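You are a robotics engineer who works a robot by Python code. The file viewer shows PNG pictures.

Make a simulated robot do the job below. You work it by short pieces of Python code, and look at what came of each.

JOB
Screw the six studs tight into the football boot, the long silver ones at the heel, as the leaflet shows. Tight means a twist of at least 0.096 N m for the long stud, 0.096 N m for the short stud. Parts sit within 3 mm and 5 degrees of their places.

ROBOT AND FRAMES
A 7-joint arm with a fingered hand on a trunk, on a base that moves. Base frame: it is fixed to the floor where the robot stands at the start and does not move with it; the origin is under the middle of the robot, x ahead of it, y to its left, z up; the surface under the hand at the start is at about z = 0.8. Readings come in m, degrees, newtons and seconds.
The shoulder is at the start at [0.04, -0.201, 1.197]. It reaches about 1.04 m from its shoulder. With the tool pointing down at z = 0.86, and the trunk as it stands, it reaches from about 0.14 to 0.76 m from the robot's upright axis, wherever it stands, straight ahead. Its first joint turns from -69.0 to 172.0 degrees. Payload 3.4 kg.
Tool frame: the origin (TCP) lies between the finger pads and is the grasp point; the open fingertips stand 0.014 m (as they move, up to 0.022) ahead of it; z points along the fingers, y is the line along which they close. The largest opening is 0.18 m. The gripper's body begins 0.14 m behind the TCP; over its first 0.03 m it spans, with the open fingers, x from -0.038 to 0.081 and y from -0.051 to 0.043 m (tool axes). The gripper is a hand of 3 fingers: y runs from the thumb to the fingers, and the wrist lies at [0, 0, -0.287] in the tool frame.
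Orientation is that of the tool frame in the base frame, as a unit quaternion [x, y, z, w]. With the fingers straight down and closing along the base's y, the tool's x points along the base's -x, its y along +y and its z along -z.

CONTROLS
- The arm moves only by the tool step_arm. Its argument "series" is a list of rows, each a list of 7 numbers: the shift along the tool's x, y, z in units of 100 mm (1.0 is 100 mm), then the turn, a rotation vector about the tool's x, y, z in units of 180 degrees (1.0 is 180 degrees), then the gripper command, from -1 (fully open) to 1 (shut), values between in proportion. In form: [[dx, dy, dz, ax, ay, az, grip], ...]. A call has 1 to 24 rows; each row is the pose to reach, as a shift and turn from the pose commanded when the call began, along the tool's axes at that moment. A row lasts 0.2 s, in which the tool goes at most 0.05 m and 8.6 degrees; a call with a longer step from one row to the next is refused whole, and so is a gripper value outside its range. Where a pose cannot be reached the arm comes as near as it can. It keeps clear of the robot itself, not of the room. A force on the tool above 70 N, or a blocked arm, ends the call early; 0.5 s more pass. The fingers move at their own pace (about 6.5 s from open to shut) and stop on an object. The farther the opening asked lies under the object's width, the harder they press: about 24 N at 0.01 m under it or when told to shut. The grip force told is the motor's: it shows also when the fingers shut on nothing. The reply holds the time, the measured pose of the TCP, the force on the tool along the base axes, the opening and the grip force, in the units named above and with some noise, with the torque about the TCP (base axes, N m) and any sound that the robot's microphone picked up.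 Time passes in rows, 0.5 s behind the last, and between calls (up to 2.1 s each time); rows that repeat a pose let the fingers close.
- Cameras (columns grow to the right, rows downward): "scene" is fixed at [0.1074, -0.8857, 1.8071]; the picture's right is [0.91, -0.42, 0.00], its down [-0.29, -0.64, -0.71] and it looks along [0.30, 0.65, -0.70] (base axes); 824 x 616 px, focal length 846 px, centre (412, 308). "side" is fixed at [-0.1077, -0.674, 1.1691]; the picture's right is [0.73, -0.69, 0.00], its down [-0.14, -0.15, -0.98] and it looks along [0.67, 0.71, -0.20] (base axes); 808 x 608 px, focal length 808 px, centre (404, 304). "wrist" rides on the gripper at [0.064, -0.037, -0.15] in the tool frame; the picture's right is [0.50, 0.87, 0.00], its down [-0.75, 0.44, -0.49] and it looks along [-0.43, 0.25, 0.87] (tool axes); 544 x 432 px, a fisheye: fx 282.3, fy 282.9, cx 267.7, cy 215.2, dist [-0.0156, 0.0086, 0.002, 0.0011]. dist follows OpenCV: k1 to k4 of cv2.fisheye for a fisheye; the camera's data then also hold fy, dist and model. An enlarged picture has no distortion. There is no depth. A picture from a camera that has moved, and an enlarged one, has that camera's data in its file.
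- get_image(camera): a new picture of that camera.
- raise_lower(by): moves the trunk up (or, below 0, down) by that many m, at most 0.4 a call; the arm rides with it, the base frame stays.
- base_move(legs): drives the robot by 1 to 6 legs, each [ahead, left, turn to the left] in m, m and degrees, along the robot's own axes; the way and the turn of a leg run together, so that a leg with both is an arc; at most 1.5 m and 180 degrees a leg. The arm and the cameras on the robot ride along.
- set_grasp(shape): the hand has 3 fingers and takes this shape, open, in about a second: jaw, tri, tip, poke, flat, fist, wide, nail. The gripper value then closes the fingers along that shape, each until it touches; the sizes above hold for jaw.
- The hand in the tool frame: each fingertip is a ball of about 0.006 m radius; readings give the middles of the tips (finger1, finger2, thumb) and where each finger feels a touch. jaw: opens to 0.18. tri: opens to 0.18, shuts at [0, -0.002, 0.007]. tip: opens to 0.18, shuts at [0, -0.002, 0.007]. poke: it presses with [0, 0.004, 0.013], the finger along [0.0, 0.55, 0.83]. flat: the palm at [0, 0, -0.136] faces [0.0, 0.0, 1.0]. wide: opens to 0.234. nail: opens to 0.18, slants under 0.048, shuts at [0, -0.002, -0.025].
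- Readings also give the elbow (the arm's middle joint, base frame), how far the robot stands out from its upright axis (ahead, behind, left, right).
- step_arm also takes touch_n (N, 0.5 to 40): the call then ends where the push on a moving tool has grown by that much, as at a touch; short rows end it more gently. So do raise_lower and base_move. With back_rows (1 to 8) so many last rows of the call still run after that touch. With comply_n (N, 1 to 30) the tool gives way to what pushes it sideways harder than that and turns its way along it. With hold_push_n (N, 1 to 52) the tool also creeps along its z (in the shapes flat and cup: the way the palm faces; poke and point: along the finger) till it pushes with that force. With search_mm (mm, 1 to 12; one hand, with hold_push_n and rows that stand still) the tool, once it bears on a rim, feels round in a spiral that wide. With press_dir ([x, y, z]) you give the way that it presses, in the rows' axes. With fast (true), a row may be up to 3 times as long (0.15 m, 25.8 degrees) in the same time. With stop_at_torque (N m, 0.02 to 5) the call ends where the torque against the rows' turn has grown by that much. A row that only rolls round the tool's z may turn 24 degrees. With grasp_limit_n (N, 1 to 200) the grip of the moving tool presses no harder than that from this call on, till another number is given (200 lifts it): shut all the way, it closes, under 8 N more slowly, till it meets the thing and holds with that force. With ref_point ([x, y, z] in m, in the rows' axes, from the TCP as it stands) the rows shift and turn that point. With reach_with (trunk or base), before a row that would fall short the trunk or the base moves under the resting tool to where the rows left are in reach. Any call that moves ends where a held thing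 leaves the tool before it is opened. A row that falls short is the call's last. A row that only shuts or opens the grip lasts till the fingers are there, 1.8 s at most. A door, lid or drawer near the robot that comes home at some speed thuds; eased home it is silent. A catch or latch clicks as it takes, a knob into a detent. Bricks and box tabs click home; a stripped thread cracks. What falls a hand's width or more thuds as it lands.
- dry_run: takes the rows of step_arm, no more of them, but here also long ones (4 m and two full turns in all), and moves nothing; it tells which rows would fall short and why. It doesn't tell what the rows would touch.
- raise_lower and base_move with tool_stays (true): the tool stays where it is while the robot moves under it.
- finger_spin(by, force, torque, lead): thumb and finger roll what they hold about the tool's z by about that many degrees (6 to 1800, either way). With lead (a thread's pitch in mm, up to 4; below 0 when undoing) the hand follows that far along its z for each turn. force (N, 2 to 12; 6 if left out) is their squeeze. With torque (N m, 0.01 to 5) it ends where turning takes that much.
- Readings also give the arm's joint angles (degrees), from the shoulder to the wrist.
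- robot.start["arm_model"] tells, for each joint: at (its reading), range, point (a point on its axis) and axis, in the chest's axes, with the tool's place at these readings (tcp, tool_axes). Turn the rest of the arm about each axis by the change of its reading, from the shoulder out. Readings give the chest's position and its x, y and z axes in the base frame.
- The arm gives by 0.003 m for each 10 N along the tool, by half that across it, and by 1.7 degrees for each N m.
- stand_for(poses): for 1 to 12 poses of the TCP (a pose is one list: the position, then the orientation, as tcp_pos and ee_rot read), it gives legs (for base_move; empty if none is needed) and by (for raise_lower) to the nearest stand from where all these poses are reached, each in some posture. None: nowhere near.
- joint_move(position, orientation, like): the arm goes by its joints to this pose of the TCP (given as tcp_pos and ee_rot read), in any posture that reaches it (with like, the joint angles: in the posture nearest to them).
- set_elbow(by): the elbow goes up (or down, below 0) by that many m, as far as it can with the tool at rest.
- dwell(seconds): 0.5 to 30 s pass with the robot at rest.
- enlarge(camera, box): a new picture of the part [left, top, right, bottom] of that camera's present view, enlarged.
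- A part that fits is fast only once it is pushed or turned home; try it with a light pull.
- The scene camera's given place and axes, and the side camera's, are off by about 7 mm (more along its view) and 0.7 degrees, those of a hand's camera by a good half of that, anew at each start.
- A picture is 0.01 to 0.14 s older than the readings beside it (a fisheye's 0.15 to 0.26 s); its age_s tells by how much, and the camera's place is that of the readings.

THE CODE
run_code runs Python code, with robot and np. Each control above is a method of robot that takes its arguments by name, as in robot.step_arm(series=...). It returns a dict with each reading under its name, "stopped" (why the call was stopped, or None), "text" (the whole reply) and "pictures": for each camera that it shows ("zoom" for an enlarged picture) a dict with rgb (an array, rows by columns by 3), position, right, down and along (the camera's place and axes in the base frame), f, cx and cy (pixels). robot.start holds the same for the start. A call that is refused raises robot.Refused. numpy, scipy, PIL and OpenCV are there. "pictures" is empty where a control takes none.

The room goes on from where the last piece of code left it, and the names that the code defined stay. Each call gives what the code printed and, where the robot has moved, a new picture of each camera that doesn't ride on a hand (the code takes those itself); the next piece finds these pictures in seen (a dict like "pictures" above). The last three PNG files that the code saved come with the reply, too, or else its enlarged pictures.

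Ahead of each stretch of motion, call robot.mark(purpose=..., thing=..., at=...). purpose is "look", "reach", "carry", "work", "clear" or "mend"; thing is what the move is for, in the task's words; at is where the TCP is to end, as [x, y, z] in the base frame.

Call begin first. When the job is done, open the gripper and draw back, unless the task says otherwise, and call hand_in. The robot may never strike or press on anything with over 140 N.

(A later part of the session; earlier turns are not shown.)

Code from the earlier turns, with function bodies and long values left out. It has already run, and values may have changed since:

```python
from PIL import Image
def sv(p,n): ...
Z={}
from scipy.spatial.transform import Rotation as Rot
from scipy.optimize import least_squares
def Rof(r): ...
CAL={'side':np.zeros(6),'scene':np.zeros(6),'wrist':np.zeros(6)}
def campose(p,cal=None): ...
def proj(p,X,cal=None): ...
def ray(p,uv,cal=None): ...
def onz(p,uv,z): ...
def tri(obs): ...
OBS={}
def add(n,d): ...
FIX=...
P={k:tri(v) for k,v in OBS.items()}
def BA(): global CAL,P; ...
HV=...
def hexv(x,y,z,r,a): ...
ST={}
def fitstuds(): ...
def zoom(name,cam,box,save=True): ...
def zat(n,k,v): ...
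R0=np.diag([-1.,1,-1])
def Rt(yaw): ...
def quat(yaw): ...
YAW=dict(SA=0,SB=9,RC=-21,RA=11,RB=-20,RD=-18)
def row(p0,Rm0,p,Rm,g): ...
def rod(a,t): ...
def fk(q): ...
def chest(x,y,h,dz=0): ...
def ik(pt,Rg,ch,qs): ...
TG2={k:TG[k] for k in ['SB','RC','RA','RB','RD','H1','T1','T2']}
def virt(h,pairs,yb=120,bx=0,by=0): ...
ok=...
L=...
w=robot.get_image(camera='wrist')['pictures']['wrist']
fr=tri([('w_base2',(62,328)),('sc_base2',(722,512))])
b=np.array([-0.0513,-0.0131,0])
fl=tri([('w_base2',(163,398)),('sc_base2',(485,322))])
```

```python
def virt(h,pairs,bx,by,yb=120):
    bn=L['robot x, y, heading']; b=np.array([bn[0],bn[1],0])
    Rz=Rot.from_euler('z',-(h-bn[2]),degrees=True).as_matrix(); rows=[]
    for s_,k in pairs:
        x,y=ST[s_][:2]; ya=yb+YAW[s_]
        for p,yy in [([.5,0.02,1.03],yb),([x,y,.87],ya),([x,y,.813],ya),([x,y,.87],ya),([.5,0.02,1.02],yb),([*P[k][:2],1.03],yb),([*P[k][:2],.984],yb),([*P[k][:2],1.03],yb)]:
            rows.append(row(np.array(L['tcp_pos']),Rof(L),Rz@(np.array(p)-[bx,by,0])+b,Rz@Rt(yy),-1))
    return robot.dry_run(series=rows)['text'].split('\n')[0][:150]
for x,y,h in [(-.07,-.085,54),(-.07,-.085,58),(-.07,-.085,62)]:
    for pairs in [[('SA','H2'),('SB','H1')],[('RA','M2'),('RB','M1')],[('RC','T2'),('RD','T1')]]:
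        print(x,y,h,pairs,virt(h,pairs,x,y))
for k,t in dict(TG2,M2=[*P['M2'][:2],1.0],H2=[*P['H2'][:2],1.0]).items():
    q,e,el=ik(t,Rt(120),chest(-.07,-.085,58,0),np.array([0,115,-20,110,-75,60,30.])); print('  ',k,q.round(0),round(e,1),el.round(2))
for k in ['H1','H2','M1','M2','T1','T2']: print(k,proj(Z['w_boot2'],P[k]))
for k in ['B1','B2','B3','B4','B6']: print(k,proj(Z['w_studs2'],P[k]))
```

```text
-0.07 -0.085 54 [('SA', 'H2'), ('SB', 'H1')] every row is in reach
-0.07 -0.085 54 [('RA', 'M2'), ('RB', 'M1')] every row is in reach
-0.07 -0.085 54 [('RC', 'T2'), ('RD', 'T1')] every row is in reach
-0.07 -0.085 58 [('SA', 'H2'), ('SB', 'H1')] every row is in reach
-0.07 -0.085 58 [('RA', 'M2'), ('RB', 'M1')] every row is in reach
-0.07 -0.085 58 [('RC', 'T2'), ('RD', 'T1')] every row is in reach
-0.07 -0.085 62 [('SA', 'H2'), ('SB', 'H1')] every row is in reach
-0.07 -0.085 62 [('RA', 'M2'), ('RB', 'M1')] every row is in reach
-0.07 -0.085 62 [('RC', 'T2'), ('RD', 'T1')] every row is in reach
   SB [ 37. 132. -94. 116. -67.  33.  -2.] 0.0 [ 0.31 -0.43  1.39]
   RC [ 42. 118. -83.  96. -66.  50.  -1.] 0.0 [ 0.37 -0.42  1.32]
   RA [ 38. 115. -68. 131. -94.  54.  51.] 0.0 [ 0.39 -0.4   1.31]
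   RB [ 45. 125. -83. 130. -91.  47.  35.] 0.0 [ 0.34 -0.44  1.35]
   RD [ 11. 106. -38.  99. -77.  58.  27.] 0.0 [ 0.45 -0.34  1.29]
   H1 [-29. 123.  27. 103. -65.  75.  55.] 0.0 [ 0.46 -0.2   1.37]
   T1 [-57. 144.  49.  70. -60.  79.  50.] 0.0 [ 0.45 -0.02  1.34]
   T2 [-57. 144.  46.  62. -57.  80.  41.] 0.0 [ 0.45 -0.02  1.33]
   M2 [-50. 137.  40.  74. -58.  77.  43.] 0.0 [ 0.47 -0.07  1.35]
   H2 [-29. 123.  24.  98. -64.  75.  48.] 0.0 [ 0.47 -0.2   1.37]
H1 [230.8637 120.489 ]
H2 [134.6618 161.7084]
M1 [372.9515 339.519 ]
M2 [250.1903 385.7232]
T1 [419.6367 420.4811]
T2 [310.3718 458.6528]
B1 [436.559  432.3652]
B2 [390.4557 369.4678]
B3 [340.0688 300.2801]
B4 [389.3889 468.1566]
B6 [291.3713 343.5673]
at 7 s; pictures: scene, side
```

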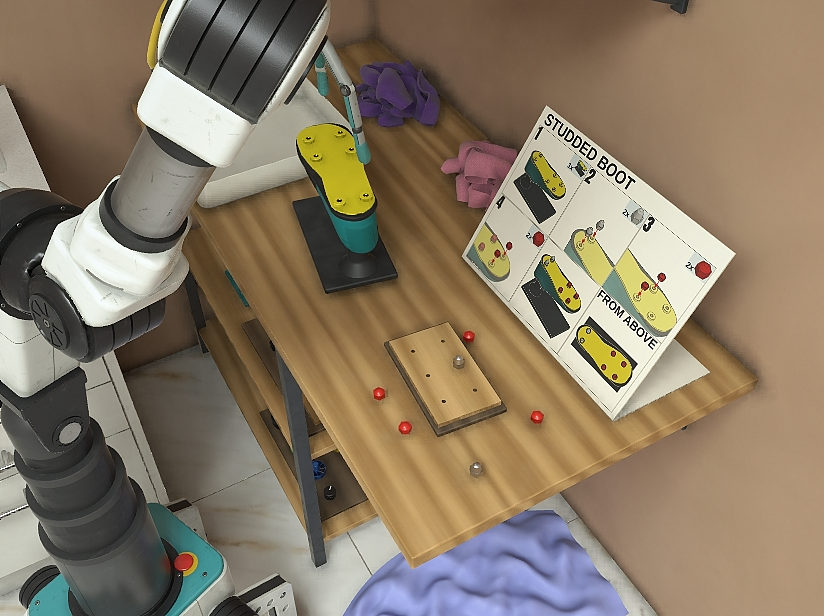

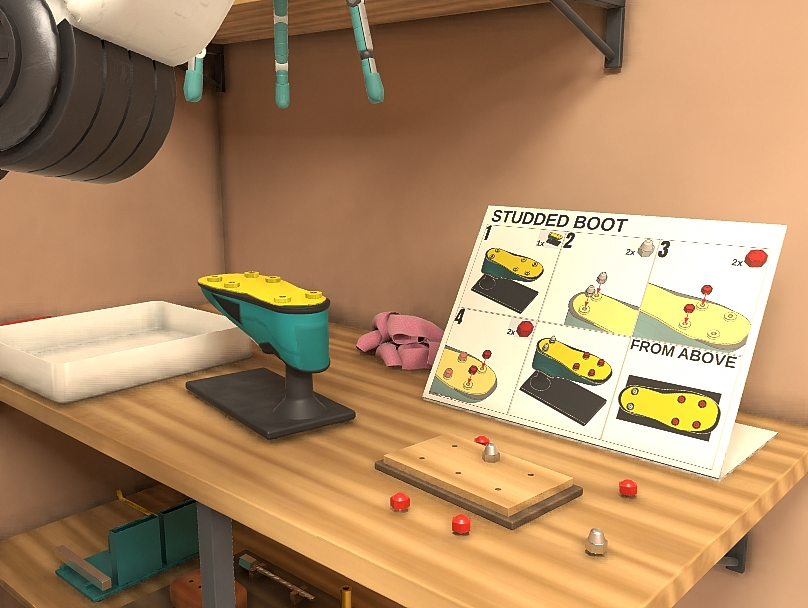

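```python
def body(v,a): 
    a=np.radians(a); return [float(v[0]*np.cos(a)+v[1]*np.sin(a)),float(-v[0]*np.sin(a)+v[1]*np.cos(a))]
robot.mark(purpose='reach',thing='long silver stud on the board',at=[0.539,-0.123,0.831])
r=robot.base_move(legs=[body((0,-.065),26.1)+[0],body((-.019,-.010),42)+[32]]); print(r['text']); L=r
w=robot.get_image(camera='wrist')['pictures']['wrist']; Image.fromarray(w['rgb']).resize((1088,864)).save('w.png')
```

```text
clock: 9.4
tcp_pos: [0.2805, 0.1638, 1.2092]
ee_rot: [-0.488, 0.873, 0.001, -0.002]
ft_force: [0.0, 0.4, -0.1]
moment: [0.01, 0.0, 0.04]
grip_width: 0.18
grasp_force: 0.0
shape: tip
fingertips: [[0.0831, 0.0477, 0.0071], [-0.0826, 0.0473, 0.0071], [-0.0005, -0.0955, 0.0072]]
joint angles: [-5.2, 147.0, 28.9, 107.3, -33.6, 82.5, 123.6]
elbow: [0.3367, -0.1927, 1.5185]
trunk travel left (down, up): [-0.304, 0.238]
robot x, y, heading: [-0.0657, -0.0823, 58.2]
stands out: [0.485, 0.283, 0.271, 0.488]
chest position: [-0.0502, -0.0684, 1.1977]
chest axes: [[0.5236, 0.8491, -0.0702], [-0.851, 0.5251, 0.0038], [0.0401, 0.0578, 0.9975]]
stops so far: 1
at 9 s; pictures: scene, side, w.png
```

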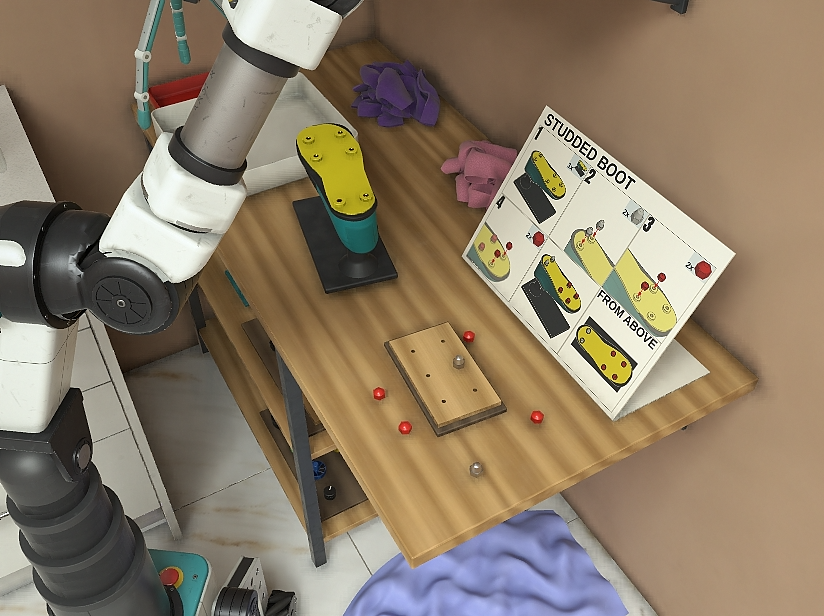

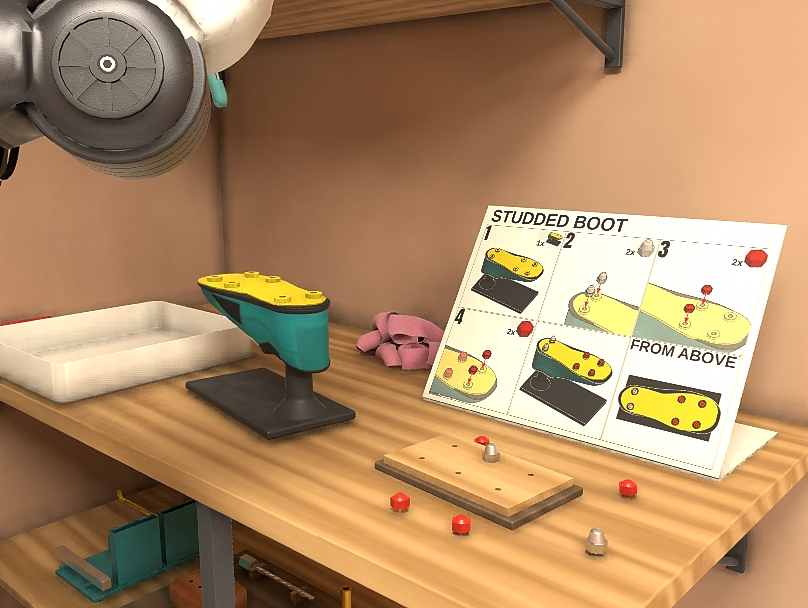

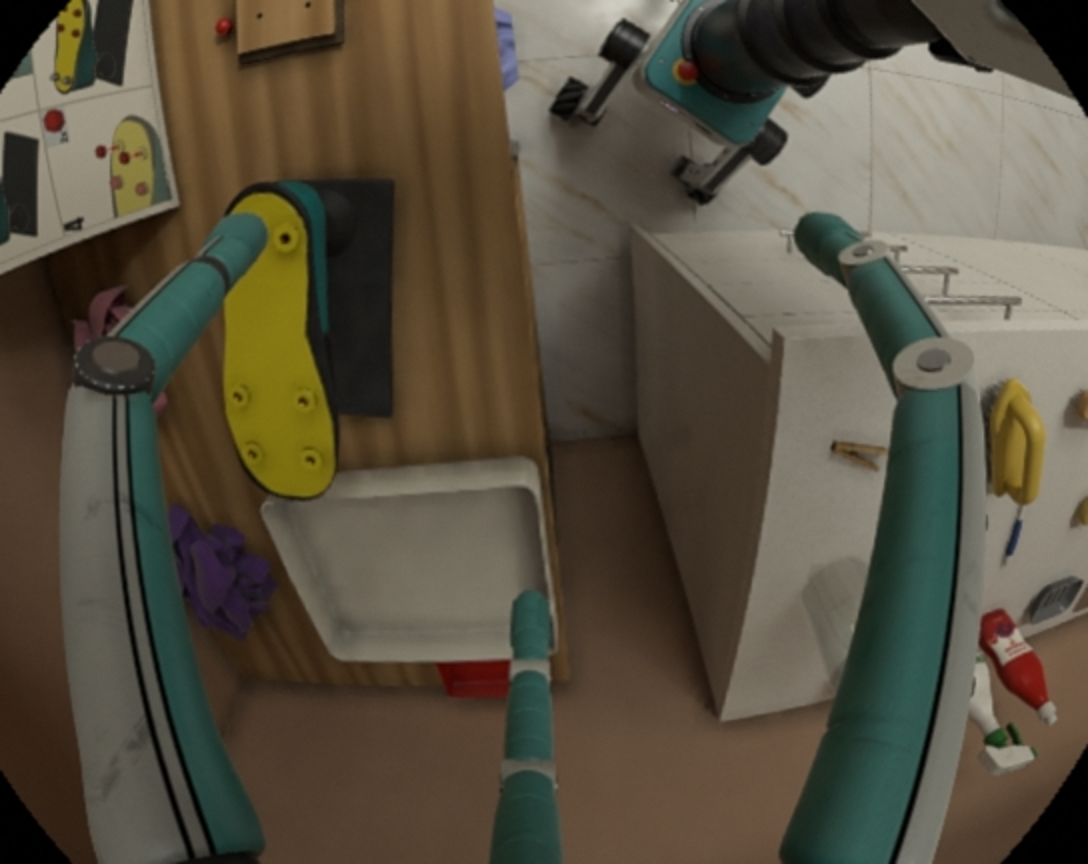

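```python
zoom('w_boot3','wrist',[100,90,190,260],save=False)
from scipy.interpolate import BSpline
def G(wd): return float(np.clip(1-2*wd/0.18,-1,1))
def yawof(R):
    M=R@R0.T; return np.degrees(np.arctan2(M[1,0]-M[0,1],M[0,0]+M[1,1]))
CMD=[np.array(L['tcp_pos']),Rof(L)]
def resync(r): 
    global CMD; CMD=[np.array(r['tcp_pos']),Rof(r)]
def plan(ctrl,yaw,g,n=None,v=0.035):
    """smooth path from the commanded pose along control points; returns rows and end pose"""
    p0,Rm0=CMD; C=np.array([p0]+[np.array(c,float) for c in ctrl]); k=min(2,len(C)-1)
    t=np.r_[np.zeros(k),np.linspace(0,1,len(C)-k+1),np.ones(k)]; pts=BSpline(t,C,k)(np.linspace(0,1,400))
    s=np.r_[0,np.cumsum(np.linalg.norm(np.diff(pts,axis=0),axis=1))]+np.linspace(0,1e-9,400)
    R1=Rt(yaw) if np.isscalar(yaw) else yaw; rv=Rot.from_matrix(Rm0.T@R1).as_rotvec()
    if n is None: n=int(min(24,max(3,np.ceil(1.5*s[-1]/v),np.ceil(1.5*np.degrees(np.linalg.norm(rv))/8))))
    u=np.arange(1,n+1)/n; e=3*u**2-2*u**3; rows=[]; ps=[]
    for i,ei in enumerate(e):
        p=np.array([np.interp(ei*s[-1],s,pts[:,j]) for j in range(3)]); ps.append(p)
        rows.append(row(p0,Rm0,p,Rm0@Rot.from_rotvec(rv*ei).as_matrix(),g))
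    return rows,[C[-1],R1],np.array(ps)
def show(r):
    print('t',r['clock'],'tcp',r['tcp_pos'],'yaw %.1f'%yawof(Rof(r)),'tilt',np.degrees(Rof(r)[:2,2]).round(2),'F',r['ft_force'],'M',r['moment'],'w',r['grip_width'],'gf',r['grasp_force'],'\n   q',r['joint angles'],'elbow',r['elbow'],'tips',r['fingertips'])
    known=('clock','tcp_pos','ee_rot','ft_force','moment','grip_width','grasp_force','shape','fingertips:','joint angles','elbow','trunk travel','robot x','stands out','chest','stops so far')
    for ln in r['text'].split('\n'):
        if not ln.startswith(known): print('   >',ln)
def go(ctrl,yaw,g,n=None,v=0.035,check=True,**kw):
    global CMD,L
    rows,end,ps=plan(ctrl,yaw,g,n,v)
    if check:
        t=robot.dry_run(series=rows)['text']
        if not t.startswith('every'): raise RuntimeError(t)
    r=robot.step_arm(series=rows,**kw); L=r
    if r['stopped'] or 'hold_push_n' in kw: resync(r)
    else: CMD=end
    show(r); return r
robot.mark(purpose='reach',thing='long silver stud on the board',at=[0.539,-0.123,0.831])
x,y=ST['SA'][:2]
r=go([[.50,-.04,1.07],[x,y,.93],[x,y,.87]],120,G(.034),n=24)
print(r['pictures'].keys())
w=robot.get_image(camera='wrist')['pictures']['wrist']; Image.fromarray(w['rgb']).resize((1088,864)).save('w.png')
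zoom('wA','wrist',[200,130,340,270]); zoom('sA','side',[410,370,570,490])
```

```text
t 15.4 tcp [0.537, -0.1234, 0.8722] yaw 119.7 tilt [ 0. -0.] F [-0.7, 1.7, -0.1] M [-0.02, 0.0, -0.01] w 0.0328 gf 0.0 
   q [50.5, 114.4, -67.2, 113.0, -81.3, 67.4, 28.9] elbow [0.3904, -0.4204, 1.2977] tips [[0.0197, 0.0117, 0.0071], [-0.02, 0.0128, 0.007], [-0.0006, -0.0226, 0.0085]]
   > joints allow a turn about the tool's z of: [140.0, -200.0]
dict_keys([])
at 15 s; pictures: scene, side, w.png, wA.png, sA.png
```

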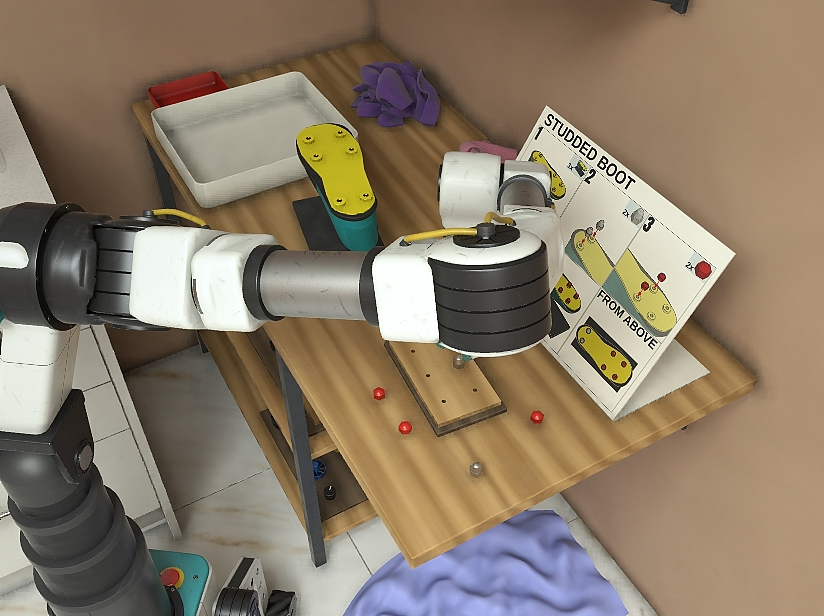

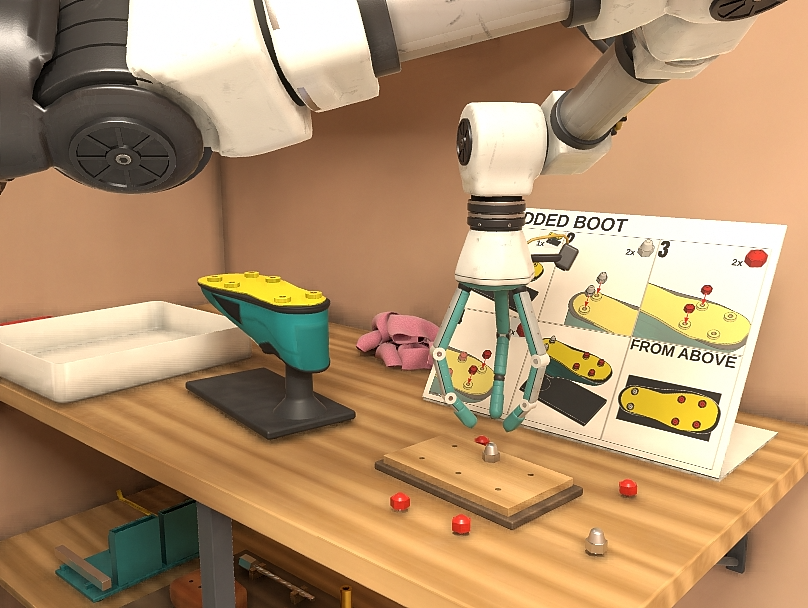

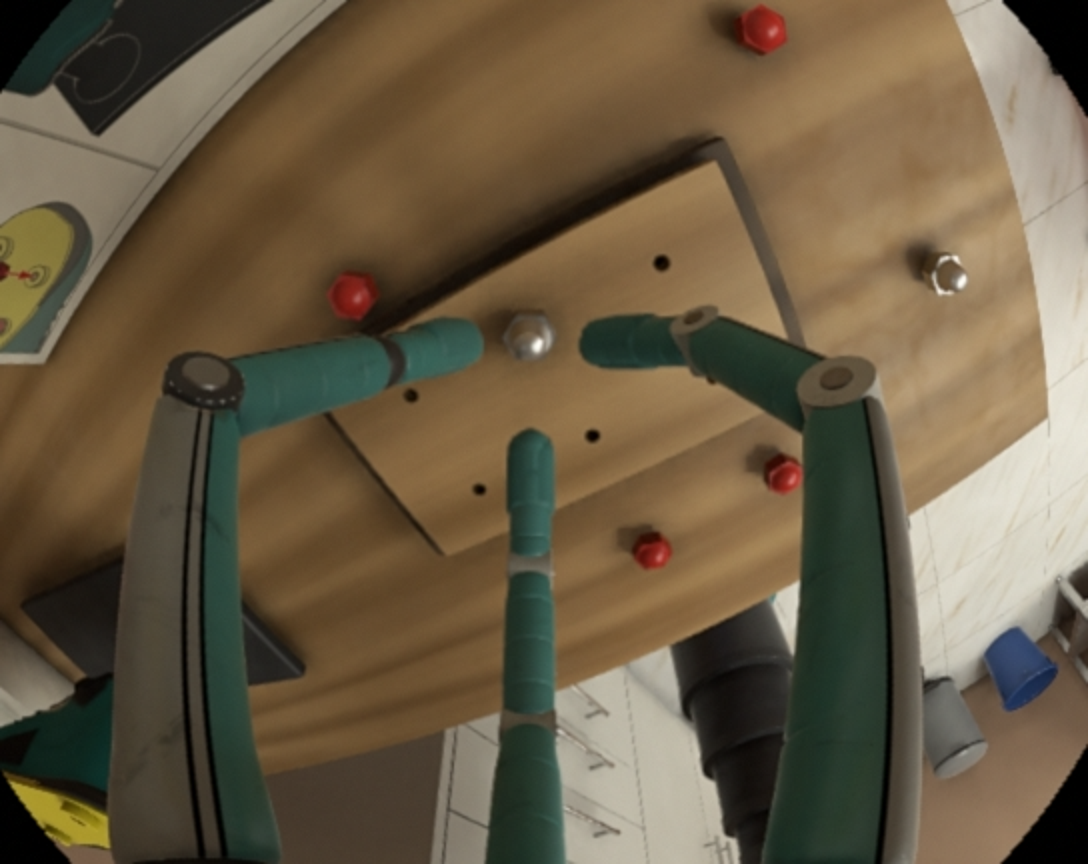

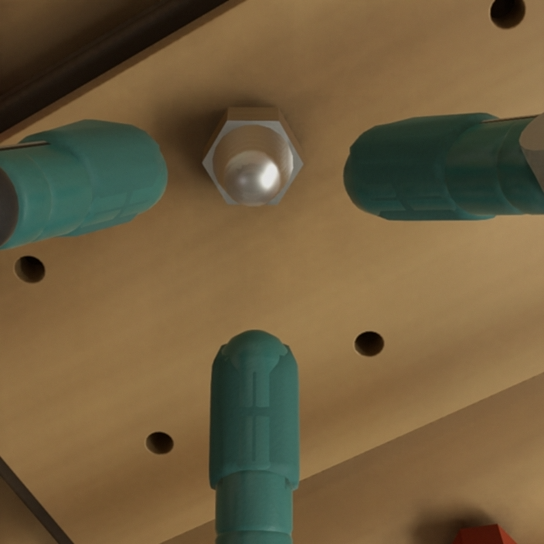

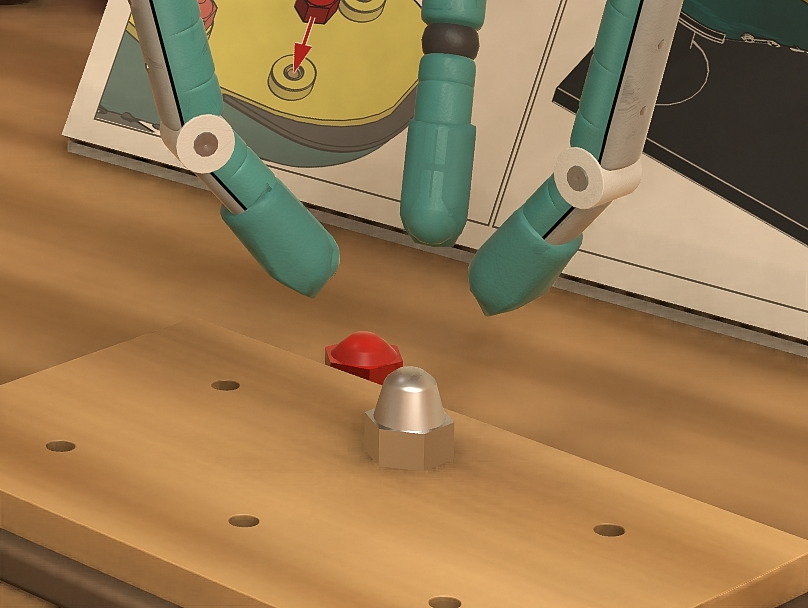

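```python
import cv2
def fishproj(X,wp):
    o,R=campose(dict(wp,cam='wrist')); q=(np.asarray(X)-o)@R; rr=np.hypot(q[0],q[1]); th=np.arctan2(rr,q[2]); k=wp['dist']
    td=th*(1+k[0]*th**2+k[1]*th**4+k[2]*th**6+k[3]*th**8); return np.array([wp['cx']+wp['f']*td*q[0]/rr,wp['cy']+wp['fy']*td*q[1]/rr])
def zoomat(name,cam,X,half,save=True):
    if cam=='wrist':
        wp=robot.get_image(camera='wrist')['pictures']['wrist']; uv=fishproj(X,wp); W_,H_=544,432; hx=hy=half
    else:
        uv=proj(Z['si0' if cam=='side' else 'sc0'],X); W_,H_=(808,608) if cam=='side' else (824,616); hx=half*4/3; hy=half
    u=np.clip(uv[0],hx,W_-hx); v=np.clip(uv[1],hy,H_-hy)
    return zoom(name,cam,[u-hx,v-hy,u+hx,v+hy],save)
def findhole(p,X,rad,kind):
    """rectify onto the plane z=X[2], find the hole's rim, return pixel of its centre"""
    N=160; sc_=rad*2.0/ (N/2); g=(np.arange(N)-N/2+.5)*sc_; xx,yy=np.meshgrid(g,g)
    c=np.array(X,float)
    for it in range(2):
        uv=proj(p,np.stack([c[0]+xx,c[1]+yy,np.full_like(xx,c[2])],-1)).astype(np.float32)
        im=cv2.remap(p['rgb'],uv[...,0]-.5,uv[...,1]-.5,cv2.INTER_LINEAR).astype(float)
        v=im.sum(2) if kind=='board' else (1.6*im[...,1]-0.8*im[...,0]-im[...,2]*.8)
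        rr=np.hypot(xx,yy); bg=np.median(v[(rr>1.4*rad)&(rr<1.9*rad)]); fg=np.percentile(v[rr<1.5*rad],15)
        m=(cv2.GaussianBlur(v,(0,0),1)<fg+0.6*(bg-fg)).astype(np.uint8)
        cs,_=cv2.findContours(m,cv2.RETR_EXTERNAL,cv2.CHAIN_APPROX_NONE); ct=max(cs,key=cv2.contourArea)[:,0,:].astype(float)
        pt=(ct-N/2+.5)*sc_
        s=least_squares(lambda a:(np.hypot(pt[:,0]-a[0],pt[:,1]-a[1])-a[2])*1e4,[pt[:,0].mean(),pt[:,1].mean(),rad],loss='soft_l1',x_scale=1e-3)
        c[:2]+=s.x[:2]
    return proj(p,c),c,s.x[2],np.sqrt((s.fun**2).mean())/10
for k in ['B1','B2','B4','B6']:
    p=zoomat('wA_'+k,'wrist',P[k],40,save=False); uv,c,rad,rms=findhole(p,P[k],.0035,'board'); print(k,(c-P[k])*1e3,rad,rms); add('wA_'+k,{k:uv})
add('w_boot2',dict(H1=(228,120),H2=(132,162),M1=(371,339),M2=(248,386),T1=(417,420),T2=(308,459)))
add('w_studs2',dict(B1=(434.5,431.5),B2=(388.5,368),B3=(337.5,298.5),B4=(387.5,467.5),B6=(289,342)))
for k in ['H1','M1','M2','T1','T2']: add('w_boot3',{k:proj(Z['w_boot3'],P[k])})
for k in OBS:
    if k[0]=='C': continue
    for i,(n,uv) in enumerate(OBS[k]):
        if n.startswith('wA') or (k,n)==('T1','sc_boot'): continue
        u2,c,rad,rms=findhole(Z[n],onz(Z[n],uv,P[k][2]),.0035 if k[0]=='B' else .0045,'board' if k[0]=='B' else 'boot')
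        print(k,n,(u2-uv).round(1),round(rad*1e3,2),round(rms,2)); 
        if rms<.4: OBS[k][i]=(n,u2)
tp=np.array(L['tcp_pos'])+np.array(L['fingertips'])@Rof(L).T
print(proj(Z['wA'],tp),proj(Z['sA'],tp),Z['wA']['f'],Z['sA']['f'])
print([Z[n]['position'] for n in Z if n.startswith('wA')],[Z[n]['along'] for n in Z if n.startswith('wA')])
```

```text
B1 [-1.4569 -1.7511  0.    ] 0.0032333648297424673 0.0676309222623902
B2 [-1.7738 -2.3894  0.    ] 0.0032646419395677214 0.06348810087900547
B4 [-0.6736 -1.7137  0.    ] 0.003201600478043346 0.06422643926402274
B6 [-1.0848 -3.2315  0.    ] 0.003309747977081814 0.038846908551314174
H1 side_boot [0.  0.4] 4.65 0.11
H1 sc_boot [ 0.4 -0.3] 4.56 0.07
H1 w_boot [-0.2  0.3] 4.49 0.04
H1 w_boot2 [0.2 0.4] 4.55 0.05
H1 w_boot3 [-3.1 -7.4] 4.51 0.05
H2 side_boot [-0.5  1.1] 4.62 0.12
H2 sc_boot [ 0.5 -0.6] 4.57 0.06
H2 w_boot [0.3 0.4] 4.47 0.04
H2 w_boot2 [0.2 0.5] 4.57 0.04
M1 side_boot [-0.3  0.4] 4.77 0.18
M1 sc_boot [-0.1  0.1] 4.58 0.06
M1 w_boot [0.4 0.2] 4.48 0.07
M1 w_boot2 [0.6 0.9] 4.54 0.05
M1 w_boot3 [-2.5 -4.7] 4.46 0.12
M2 side_boot [-0.2  0.7] 4.82 0.24
M2 sc_boot [0.4 0.3] 4.58 0.07
M2 w_boot [-0.2  0.5] 4.46 0.05
M2 w_boot2 [0.4 0.4] 4.53 0.05
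M2 w_boot3 [-3.  -4.8] 4.44 0.08
T1 side_boot [0.2 0. ] 4.78 0.22
T1 w_boot2 [1.1 0.6] 4.54 0.06
T1 w_boot3 [-2.7 -4.6] 4.51 0.07
T2 side_boot [0.3 0.5] 4.77 0.24
T2 sc_boot [0.4 0.1] 4.58 0.06
T2 w_boot [-0.6  0.9] 4.46 0.05
T2 w_boot2 [0.7 0.6] 4.5 0.06
T2 w_boot3 [-3.2 -4.1] 4.48 0.06
B1 sc_studs [0.2 0.1] 3.22 0.06
B1 side_studs [0.4 0.4] 3.24 0.14
B1 w_studs [ 0.3 -0.1] 3.17 0.06
B1 w_studs2 [ 0.4 -0.2] 3.07 0.07
B2 sc_studs [-0.3  0.4] 3.21 0.08
B2 side_studs [0.3 0.3] 3.21 0.1
B2 w_studs [0.5 0.1] 3.15 0.06
B2 w_studs2 [0.1 0. ] 3.1 0.07
B3 sc_studs [0.1 0.3] 3.22 0.06
B3 side_studs [-0.   0.1] 3.21 0.09
B3 w_studs [-0.   0.1] 3.11 0.05
B3 w_studs2 [ 0.2 -0. ] 3.11 0.06
B4 sc_studs [0.2 0.1] 3.24 0.07
B4 side_studs [0.2 0.4] 3.18 0.19
B4 w_studs [0.  0.1] 3.19 0.07
B4 w_studs2 [0.2 0.1] 3.14 0.06
B6 sc_studs [0.  0.4] 3.24 0.07
B6 side_studs [0.1 0.2] 3.24 0.08
B6 w_studs [0.1 0.2] 3.14 0.05
B6 w_studs2 [-0.   0.1] 3.09 0.05
[[366.1022 191.6004]
 [248.445  377.009 ]
 [118.1417 189.8841]] [[491.0114 275.0328]
 [305.9144 257.952 ]
 [425.9827 220.5262]] 1037.9 4079.3
[array([ 0.6022, -0.1623,  1.0234]), array([ 0.6022, -0.1623,  1.0234]), array([ 0.6022, -0.1623,  1.0234]), array([ 0.6022, -0.1623,  1.0234]), array([ 0.6022, -0.1623,  1.0234])] [array([-0.4259,  0.2465, -0.8706]), array([-0.4259,  0.2465, -0.8706]), array([-0.4259,  0.2465, -0.8706]), array([-0.4259,  0.2465, -0.8706]), array([-0.4259,  0.2465, -0.8706])]
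at 15 s; pictures: 111_zoom.png, 113_zoom.png, 115_zoom.png
```

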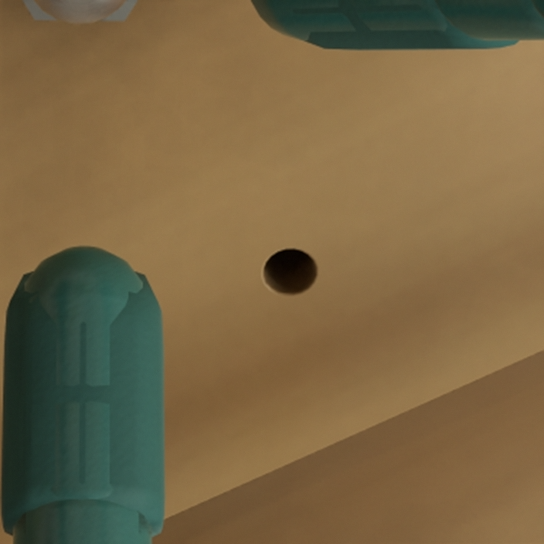

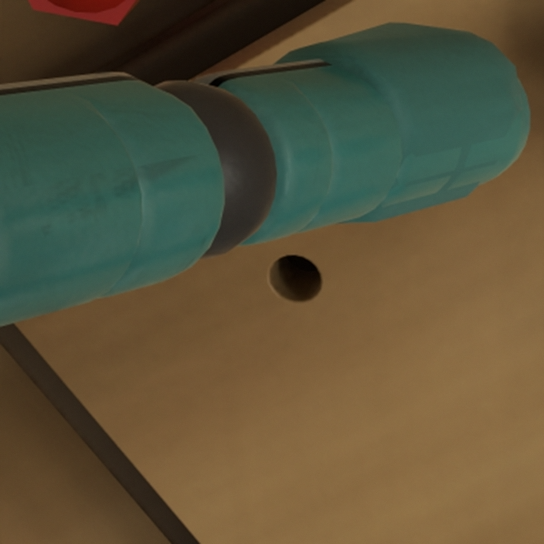

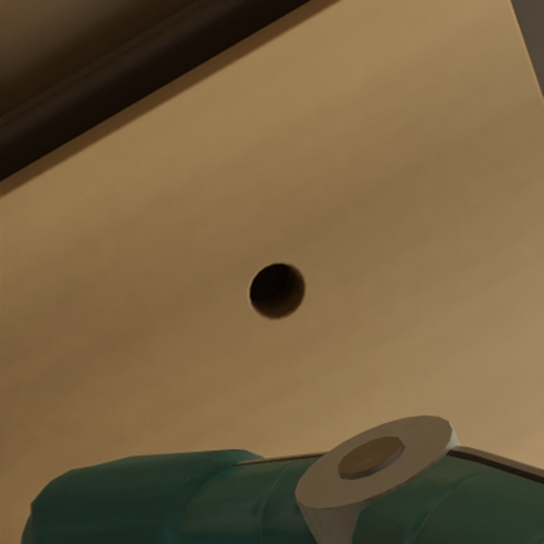

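```python
LA=L
zoom('wAt','wrist',[220,150,310,240],save=False); Image.fromarray(Z['wAt']['rgb']).resize((1088,1088),Image.LANCZOS).save('wAt.png')
zoom('sAt','side',[450,390,530,450])
print(2*proj(Z['wAt'],tp),2*Z['wAt']['f'],proj(Z['sAt'],tp),Z['sAt']['f'])
```

```text
[[907.3794 337.9883]
 [530.9989 931.1029]
 [114.1638 332.4981]] 3320.2 [[578.0356 347.0804]
 [207.8371 312.9185]
 [447.9765 238.0659]] 8158.7
at 15 s; pictures: wAt.png, sAt.png
```

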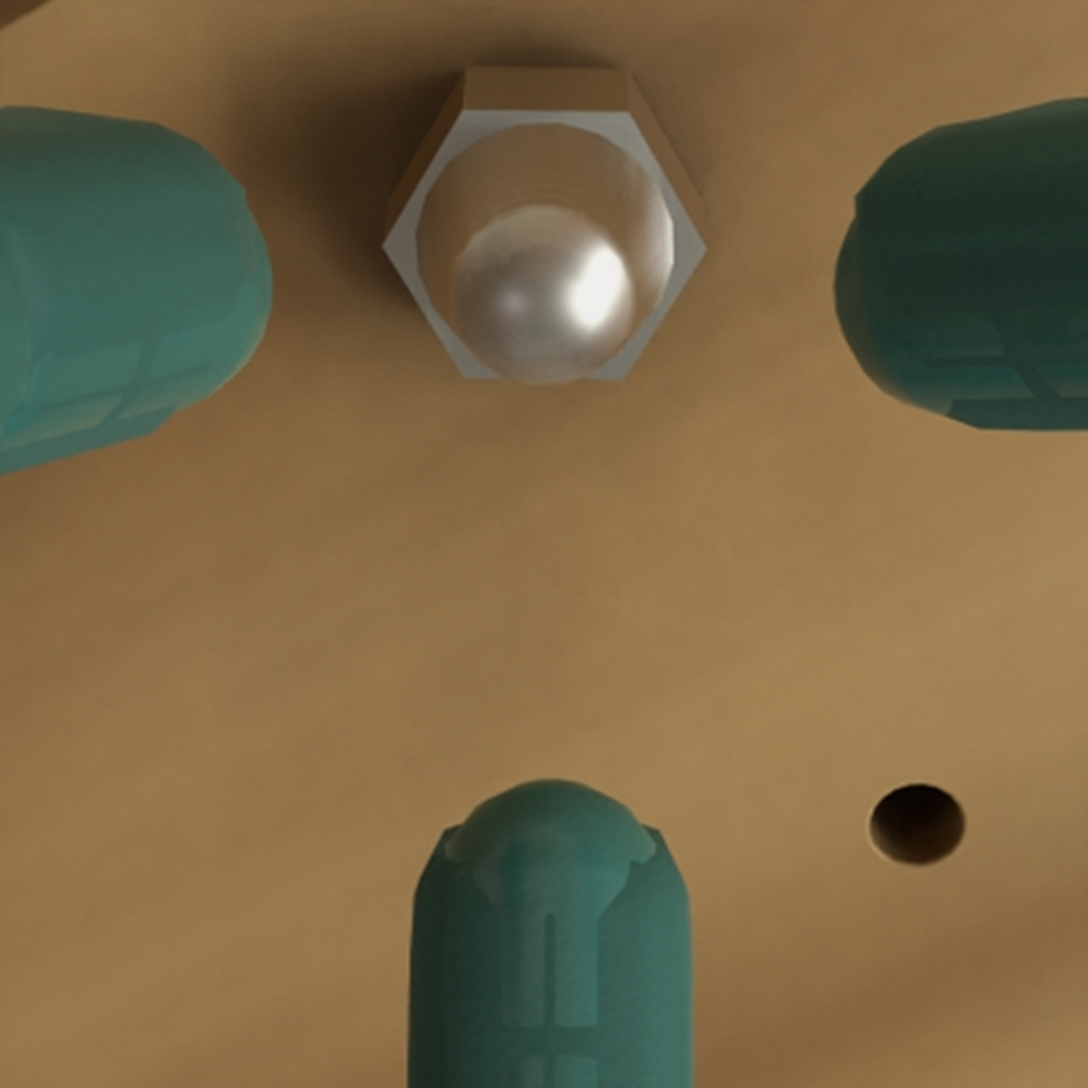

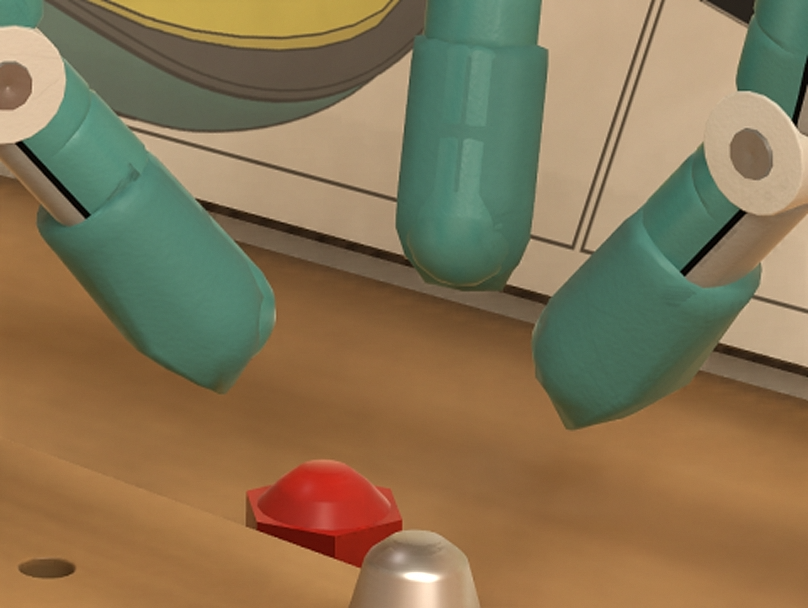

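```python
FIX=[f for f in FIX if f[0] in('side_tips','sc_tips')]
FIX=[(n,X,uv,7) for n,X,uv,s in FIX]
FIX+=[('wAt',tp[0],(955/2,287/2),2.5),('wAt',tp[1],(551/2,887/2),2.5),('wAt',tp[2],(152/2,288/2),2.5),('sAt',tp[0],(587,350),5),('sAt',tp[1],(222,317),5),('sAt',tp[2],(459,232),5)]
DEL={}
def stn(p): return tuple(np.round(p['position'],4))
def campose(p,cal=None,dl=None):
    c=(cal or CAL)[p['cam']]
    if 'Rn' not in p:
        R=np.array([p['right'],p['down'],p['along']]).T; U,_,Vt=np.linalg.svd(R); p['Rn']=U@Vt; p['st']=stn(p)
    R=p['Rn']
    if p['cam']=='wrist': c=c+(cal or CAL).get(p['st'],0)
    return np.array(p['position'])+R@c[:3], R@rod(c[3:]/(np.linalg.norm(c[3:])+1e-15),np.linalg.norm(c[3:]))
def BA(verbose=True):
    global CAL,P
    ks=list(OBS); sts=sorted({stn(Z[n]) for k in ks for n,_ in OBS[k] if Z[n]['cam']=='wrist'}); cs=['side','scene','wrist']+sts; m=6*len(cs)
    def un(x): return {c:x[6*i:6*i+6] for i,c in enumerate(cs)},{k:x[m+3*i:m+3+3*i] for i,k in enumerate(ks)}
    def f(x):
        cal,pp=un(x); r=[]; cal0={c:cal[c] for c in cs[:3]}
        for c in cs:
            if isinstance(c,tuple): sg=np.array([.0007]*3+[.0015]*3) if c[2]>1.3 else np.array([.0003]*3+[.001]*3)
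            else: sg=(0.55 if c=='wrist' else 1)*np.array([.005,.005,.008,.008,.008,.008])
            r+=list(cal[c]/sg)
        for k in ks:
            for n,uv in OBS[k]: r+=list((proj(Z[n],pp[k],cal)-uv)/(1.5 if k[0]=='C' else max(0.5,Z[n]['f']/2500 if Z[n]['cam']=='wrist' else 0)))
        for n,X,uv,s in FIX: r+=list((proj(Z[n],X,cal0)-np.array(uv))/s)
        zb=[pp[k][2] for k in ks if k[0]=='B']; r+=list((zb-np.mean(zb))/1e-4)
        zb=[pp[k][2] for k in ks if k[0] in 'HMT']; r+=list((zb-np.mean(zb))/3e-4)
        return np.array(r)
    x0=np.concatenate([CAL.get(c,np.zeros(6)) for c in cs]+[P[k] if k in P else tri(OBS[k]) for k in ks])
    s=least_squares(f,x0,x_scale=0.001); CAL,P=un(s.x); sd=np.sqrt(np.diag(np.linalg.inv(s.jac.T@s.jac)))
    print('cost',s.cost,len(s.fun),len(x0))
    if verbose:
        for i,c in enumerate(cs): print(np.array(c),CAL[c]*1e3,(sd[6*i:6*i+6]*1e3).round(1))
    for i,k in enumerate(ks):
        if verbose or k[0] in 'HMT': print(k,P[k],sd[m+3*i:m+3+3*i])
BA()
for n,X,uv,_ in FIX: print(n,proj(Z[n],X),uv)
HV['SA']+=[('wAt','t',np.array([(463,110),(628,111),(707,248),(622,380),(464,378),(383,245)])/2),('wAt','b',np.array([(467,67),(626,68)])/2)]
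fitstuds()
```

```text
cost 30.01715668139797 203 87
side [-4.0893  0.4267 12.0179 -4.1344 -0.0184  4.9555] [1.7 1.5 1.3 1.6 1.9 1.5]
scene [ 2.2825 -2.5462 13.064  -6.6208 -0.578   8.4393] [2.3 1.9 1.8 1.5 1.8 1.6]
wrist [-0.2077  3.9366  6.5617  4.6308  5.0647 -1.573 ] [0.3 0.3 0.5 1.6 1.6 1.7]
[0.2791 0.0883 1.3615] [ 0.2343  0.3812  0.0313 -0.9511  0.2517 -0.0274] [0.6 0.6 0.6 1.3 1.2 1.3]
[ 0.3298 -0.2021  1.3598] [ 0.6555 -0.4526 -0.6997  1.6882  0.3643 -0.379 ] [0.5 0.6 0.5 1.1 1.1 1. ]
[ 0.3373 -0.0473  1.3617] [ 0.7786 -0.7929 -0.0517  0.6652  1.0215  1.3065] [0.5 0.5 0.5 1.1 1.1 0.9]
[ 0.6022 -0.1623  1.0234] [-0.0975 -0.1711  0.2657  0.3924 -0.191  -0.2112] [0.3 0.3 0.3 0.9 1.  0.9]
H1 [0.4574 0.1473 0.9734] [0.0005 0.0005 0.0005]
H2 [0.501  0.1421 0.9733] [0.0006 0.0005 0.0005]
M1 [0.4668 0.2789 0.9734] [0.0008 0.0007 0.0006]
M2 [0.5281 0.2715 0.9733] [0.0008 0.0007 0.0006]
T1 [0.4732 0.3345 0.9735] [0.0009 0.0009 0.0006]
T2 [0.5297 0.3276 0.9733] [0.0009 0.0009 0.0006]
B1 [ 0.4855 -0.0678  0.8185] [0.0003 0.0003 0.0004]
B2 [ 0.4848 -0.1227  0.8186] [0.0003 0.0003 0.0004]
B3 [ 0.4843 -0.1776  0.8185] [0.0004 0.0003 0.0004]
B4 [ 0.5375 -0.0683  0.8185] [0.0003 0.0003 0.0004]
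B6 [ 0.5361 -0.1783  0.8185] [0.0004 0.0003 0.0004]
C1 [ 0.4607 -0.0322  0.8184] [0.0008 0.001  0.001 ]
C2 [ 0.5643 -0.0322  0.816 ] [0.0013 0.0019 0.0027]
C3 [ 0.5612 -0.2134  0.818 ] [0.0008 0.0007 0.0009]
C4 [ 0.4579 -0.212   0.8184] [0.0007 0.0007 0.0008]
side_tips [ 92.0156 276.4436] (97, 278)
side_tips [528.0085 295.5187] (529, 298)
side_tips [722.4345 265.2158] (724, 266)
sc_tips [140.2995 315.1366] (141, 314)
sc_tips [644.8854 175.2774] (648, 177)
sc_tips [597.7661 525.3938] (598, 528)
wAt [476.5919 145.7936] (477.5, 143.5)
wAt [283.1058 450.6756] (275.5, 443.5)
wAt [ 72.333  143.8005] (76.0, 144.0)
sAt [587.6204 351.3534] (587, 350)
sAt [215.4249 317.7835] (222, 317)
sAt [456.4604 240.5349] (459, 232)
SB [ 0.4736 -0.3     0.8143  0.8057  0.0099] flat normals at 39.0 rms 1.02
RC [ 0.5984 -0.2558  0.8137  0.8052  0.0099] flat normals at 8.9 rms 0.78
RA [ 0.406  -0.1171  0.8143  0.806   0.0099] flat normals at 41.1 rms 0.59
RB [ 0.4151 -0.1912  0.814   0.8057  0.0098] flat normals at 9.4 rms 1.16
RD [ 0.5837 -0.0695  0.8135  0.8051  0.0099] flat normals at 18.2 rms 1.07
SA [ 0.5368 -0.123   0.8268  0.8185  0.0098] flat normals at 29.5 rms 1.06
at 15 s; pictures: none, as the robot has not moved
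```

```python
resync(L)
x,y=ST['SA'][:2]
robot.mark(purpose='reach',thing='long silver stud on the board',at=[float(x),float(y),0.8328])
r=go([[x,y,.85],[x,y,.8328]],119.6,G(.026),n=10,touch_n=3)
zoomat('wg','wrist',[x,y,.825],35); zoomat('sg','side',[x,y,.828],30)
```

```text
t 18.0 tcp [0.5368, -0.1241, 0.8327] yaw 119.7 tilt [-0.06 -0.1 ] F [-0.9, -0.3, 0.4] M [-0.03, 0.02, 0.0] w 0.0257 gf 0.1 
   q [48.5, 111.8, -70.6, 112.0, -84.0, 62.5, 30.1] elbow [0.4045, -0.4134, 1.2844] tips [[0.0169, 0.009, 0.0074], [-0.0169, 0.0094, 0.0067], [0.0, -0.019, 0.0077]]
   > joints allow a turn about the tool's z of: [140.0, -200.0]
at 18 s; pictures: scene, side, wg.png, sg.png
```

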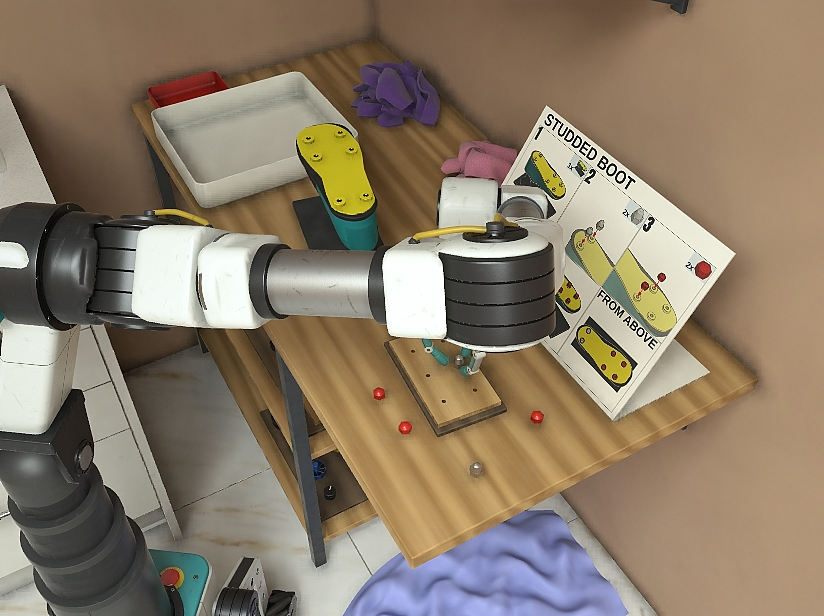

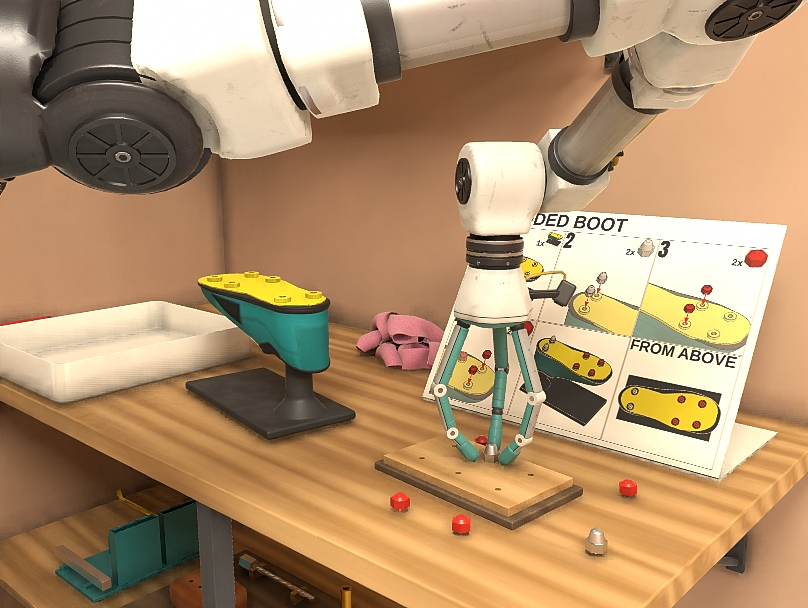

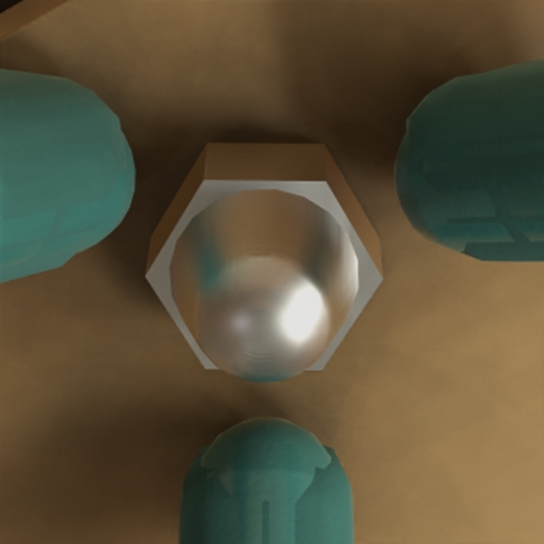

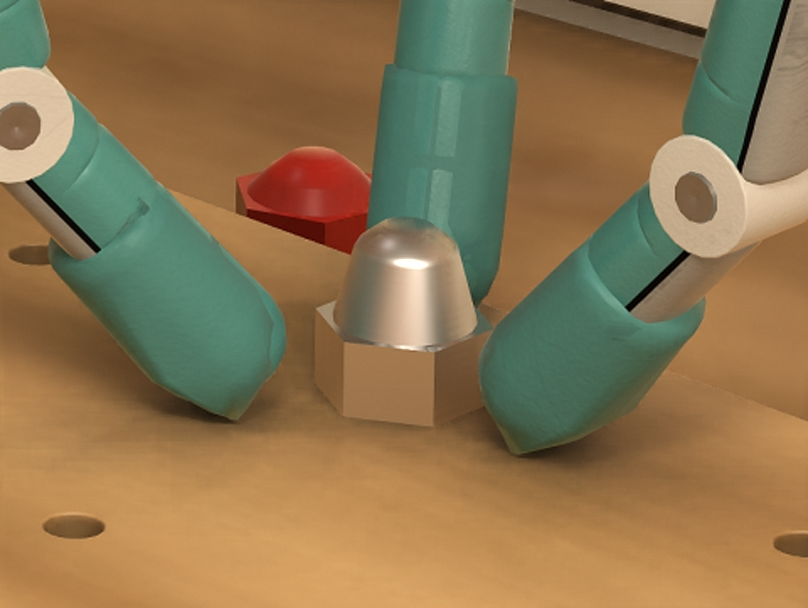

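```python
def grip(g,n=2,**kw):
    global L
    r=robot.step_arm(series=[[0,0,0,0,0,0,g]]*n,**kw); L=r; show(r); return r
r=grip(1,grasp_limit_n=10)
zoomat('wg','wrist',[x,y,.825],35); zoomat('sg','side',[x,y,.828],30)
```

```text
t 19.7 tcp [0.5366, -0.124, 0.8325] yaw 119.7 tilt [-0.06 -0.1 ] F [0.0, 0.4, 0.1] M [-0.02, 0.01, 0.01] w 0.0157 gf 8.5 
   q [48.5, 111.8, -70.6, 112.1, -84.0, 62.5, 30.2] elbow [0.4045, -0.4134, 1.2844] tips [[0.0122, 0.0072, 0.0069], [-0.0113, 0.0075, 0.0079], [0.0002, -0.0141, 0.007]]
   > mean force: [0.42, -0.05, 0.36]
   > touch: [[0.009, 0.0046, 0.0072], [-0.0078, 0.0053, 0.0075], [0.0, -0.0102, 0.0075]]
   > joints allow a turn about the tool's z of: [140.0, -200.0]
at 20 s; pictures: scene, side, wg.png, sg.png
```

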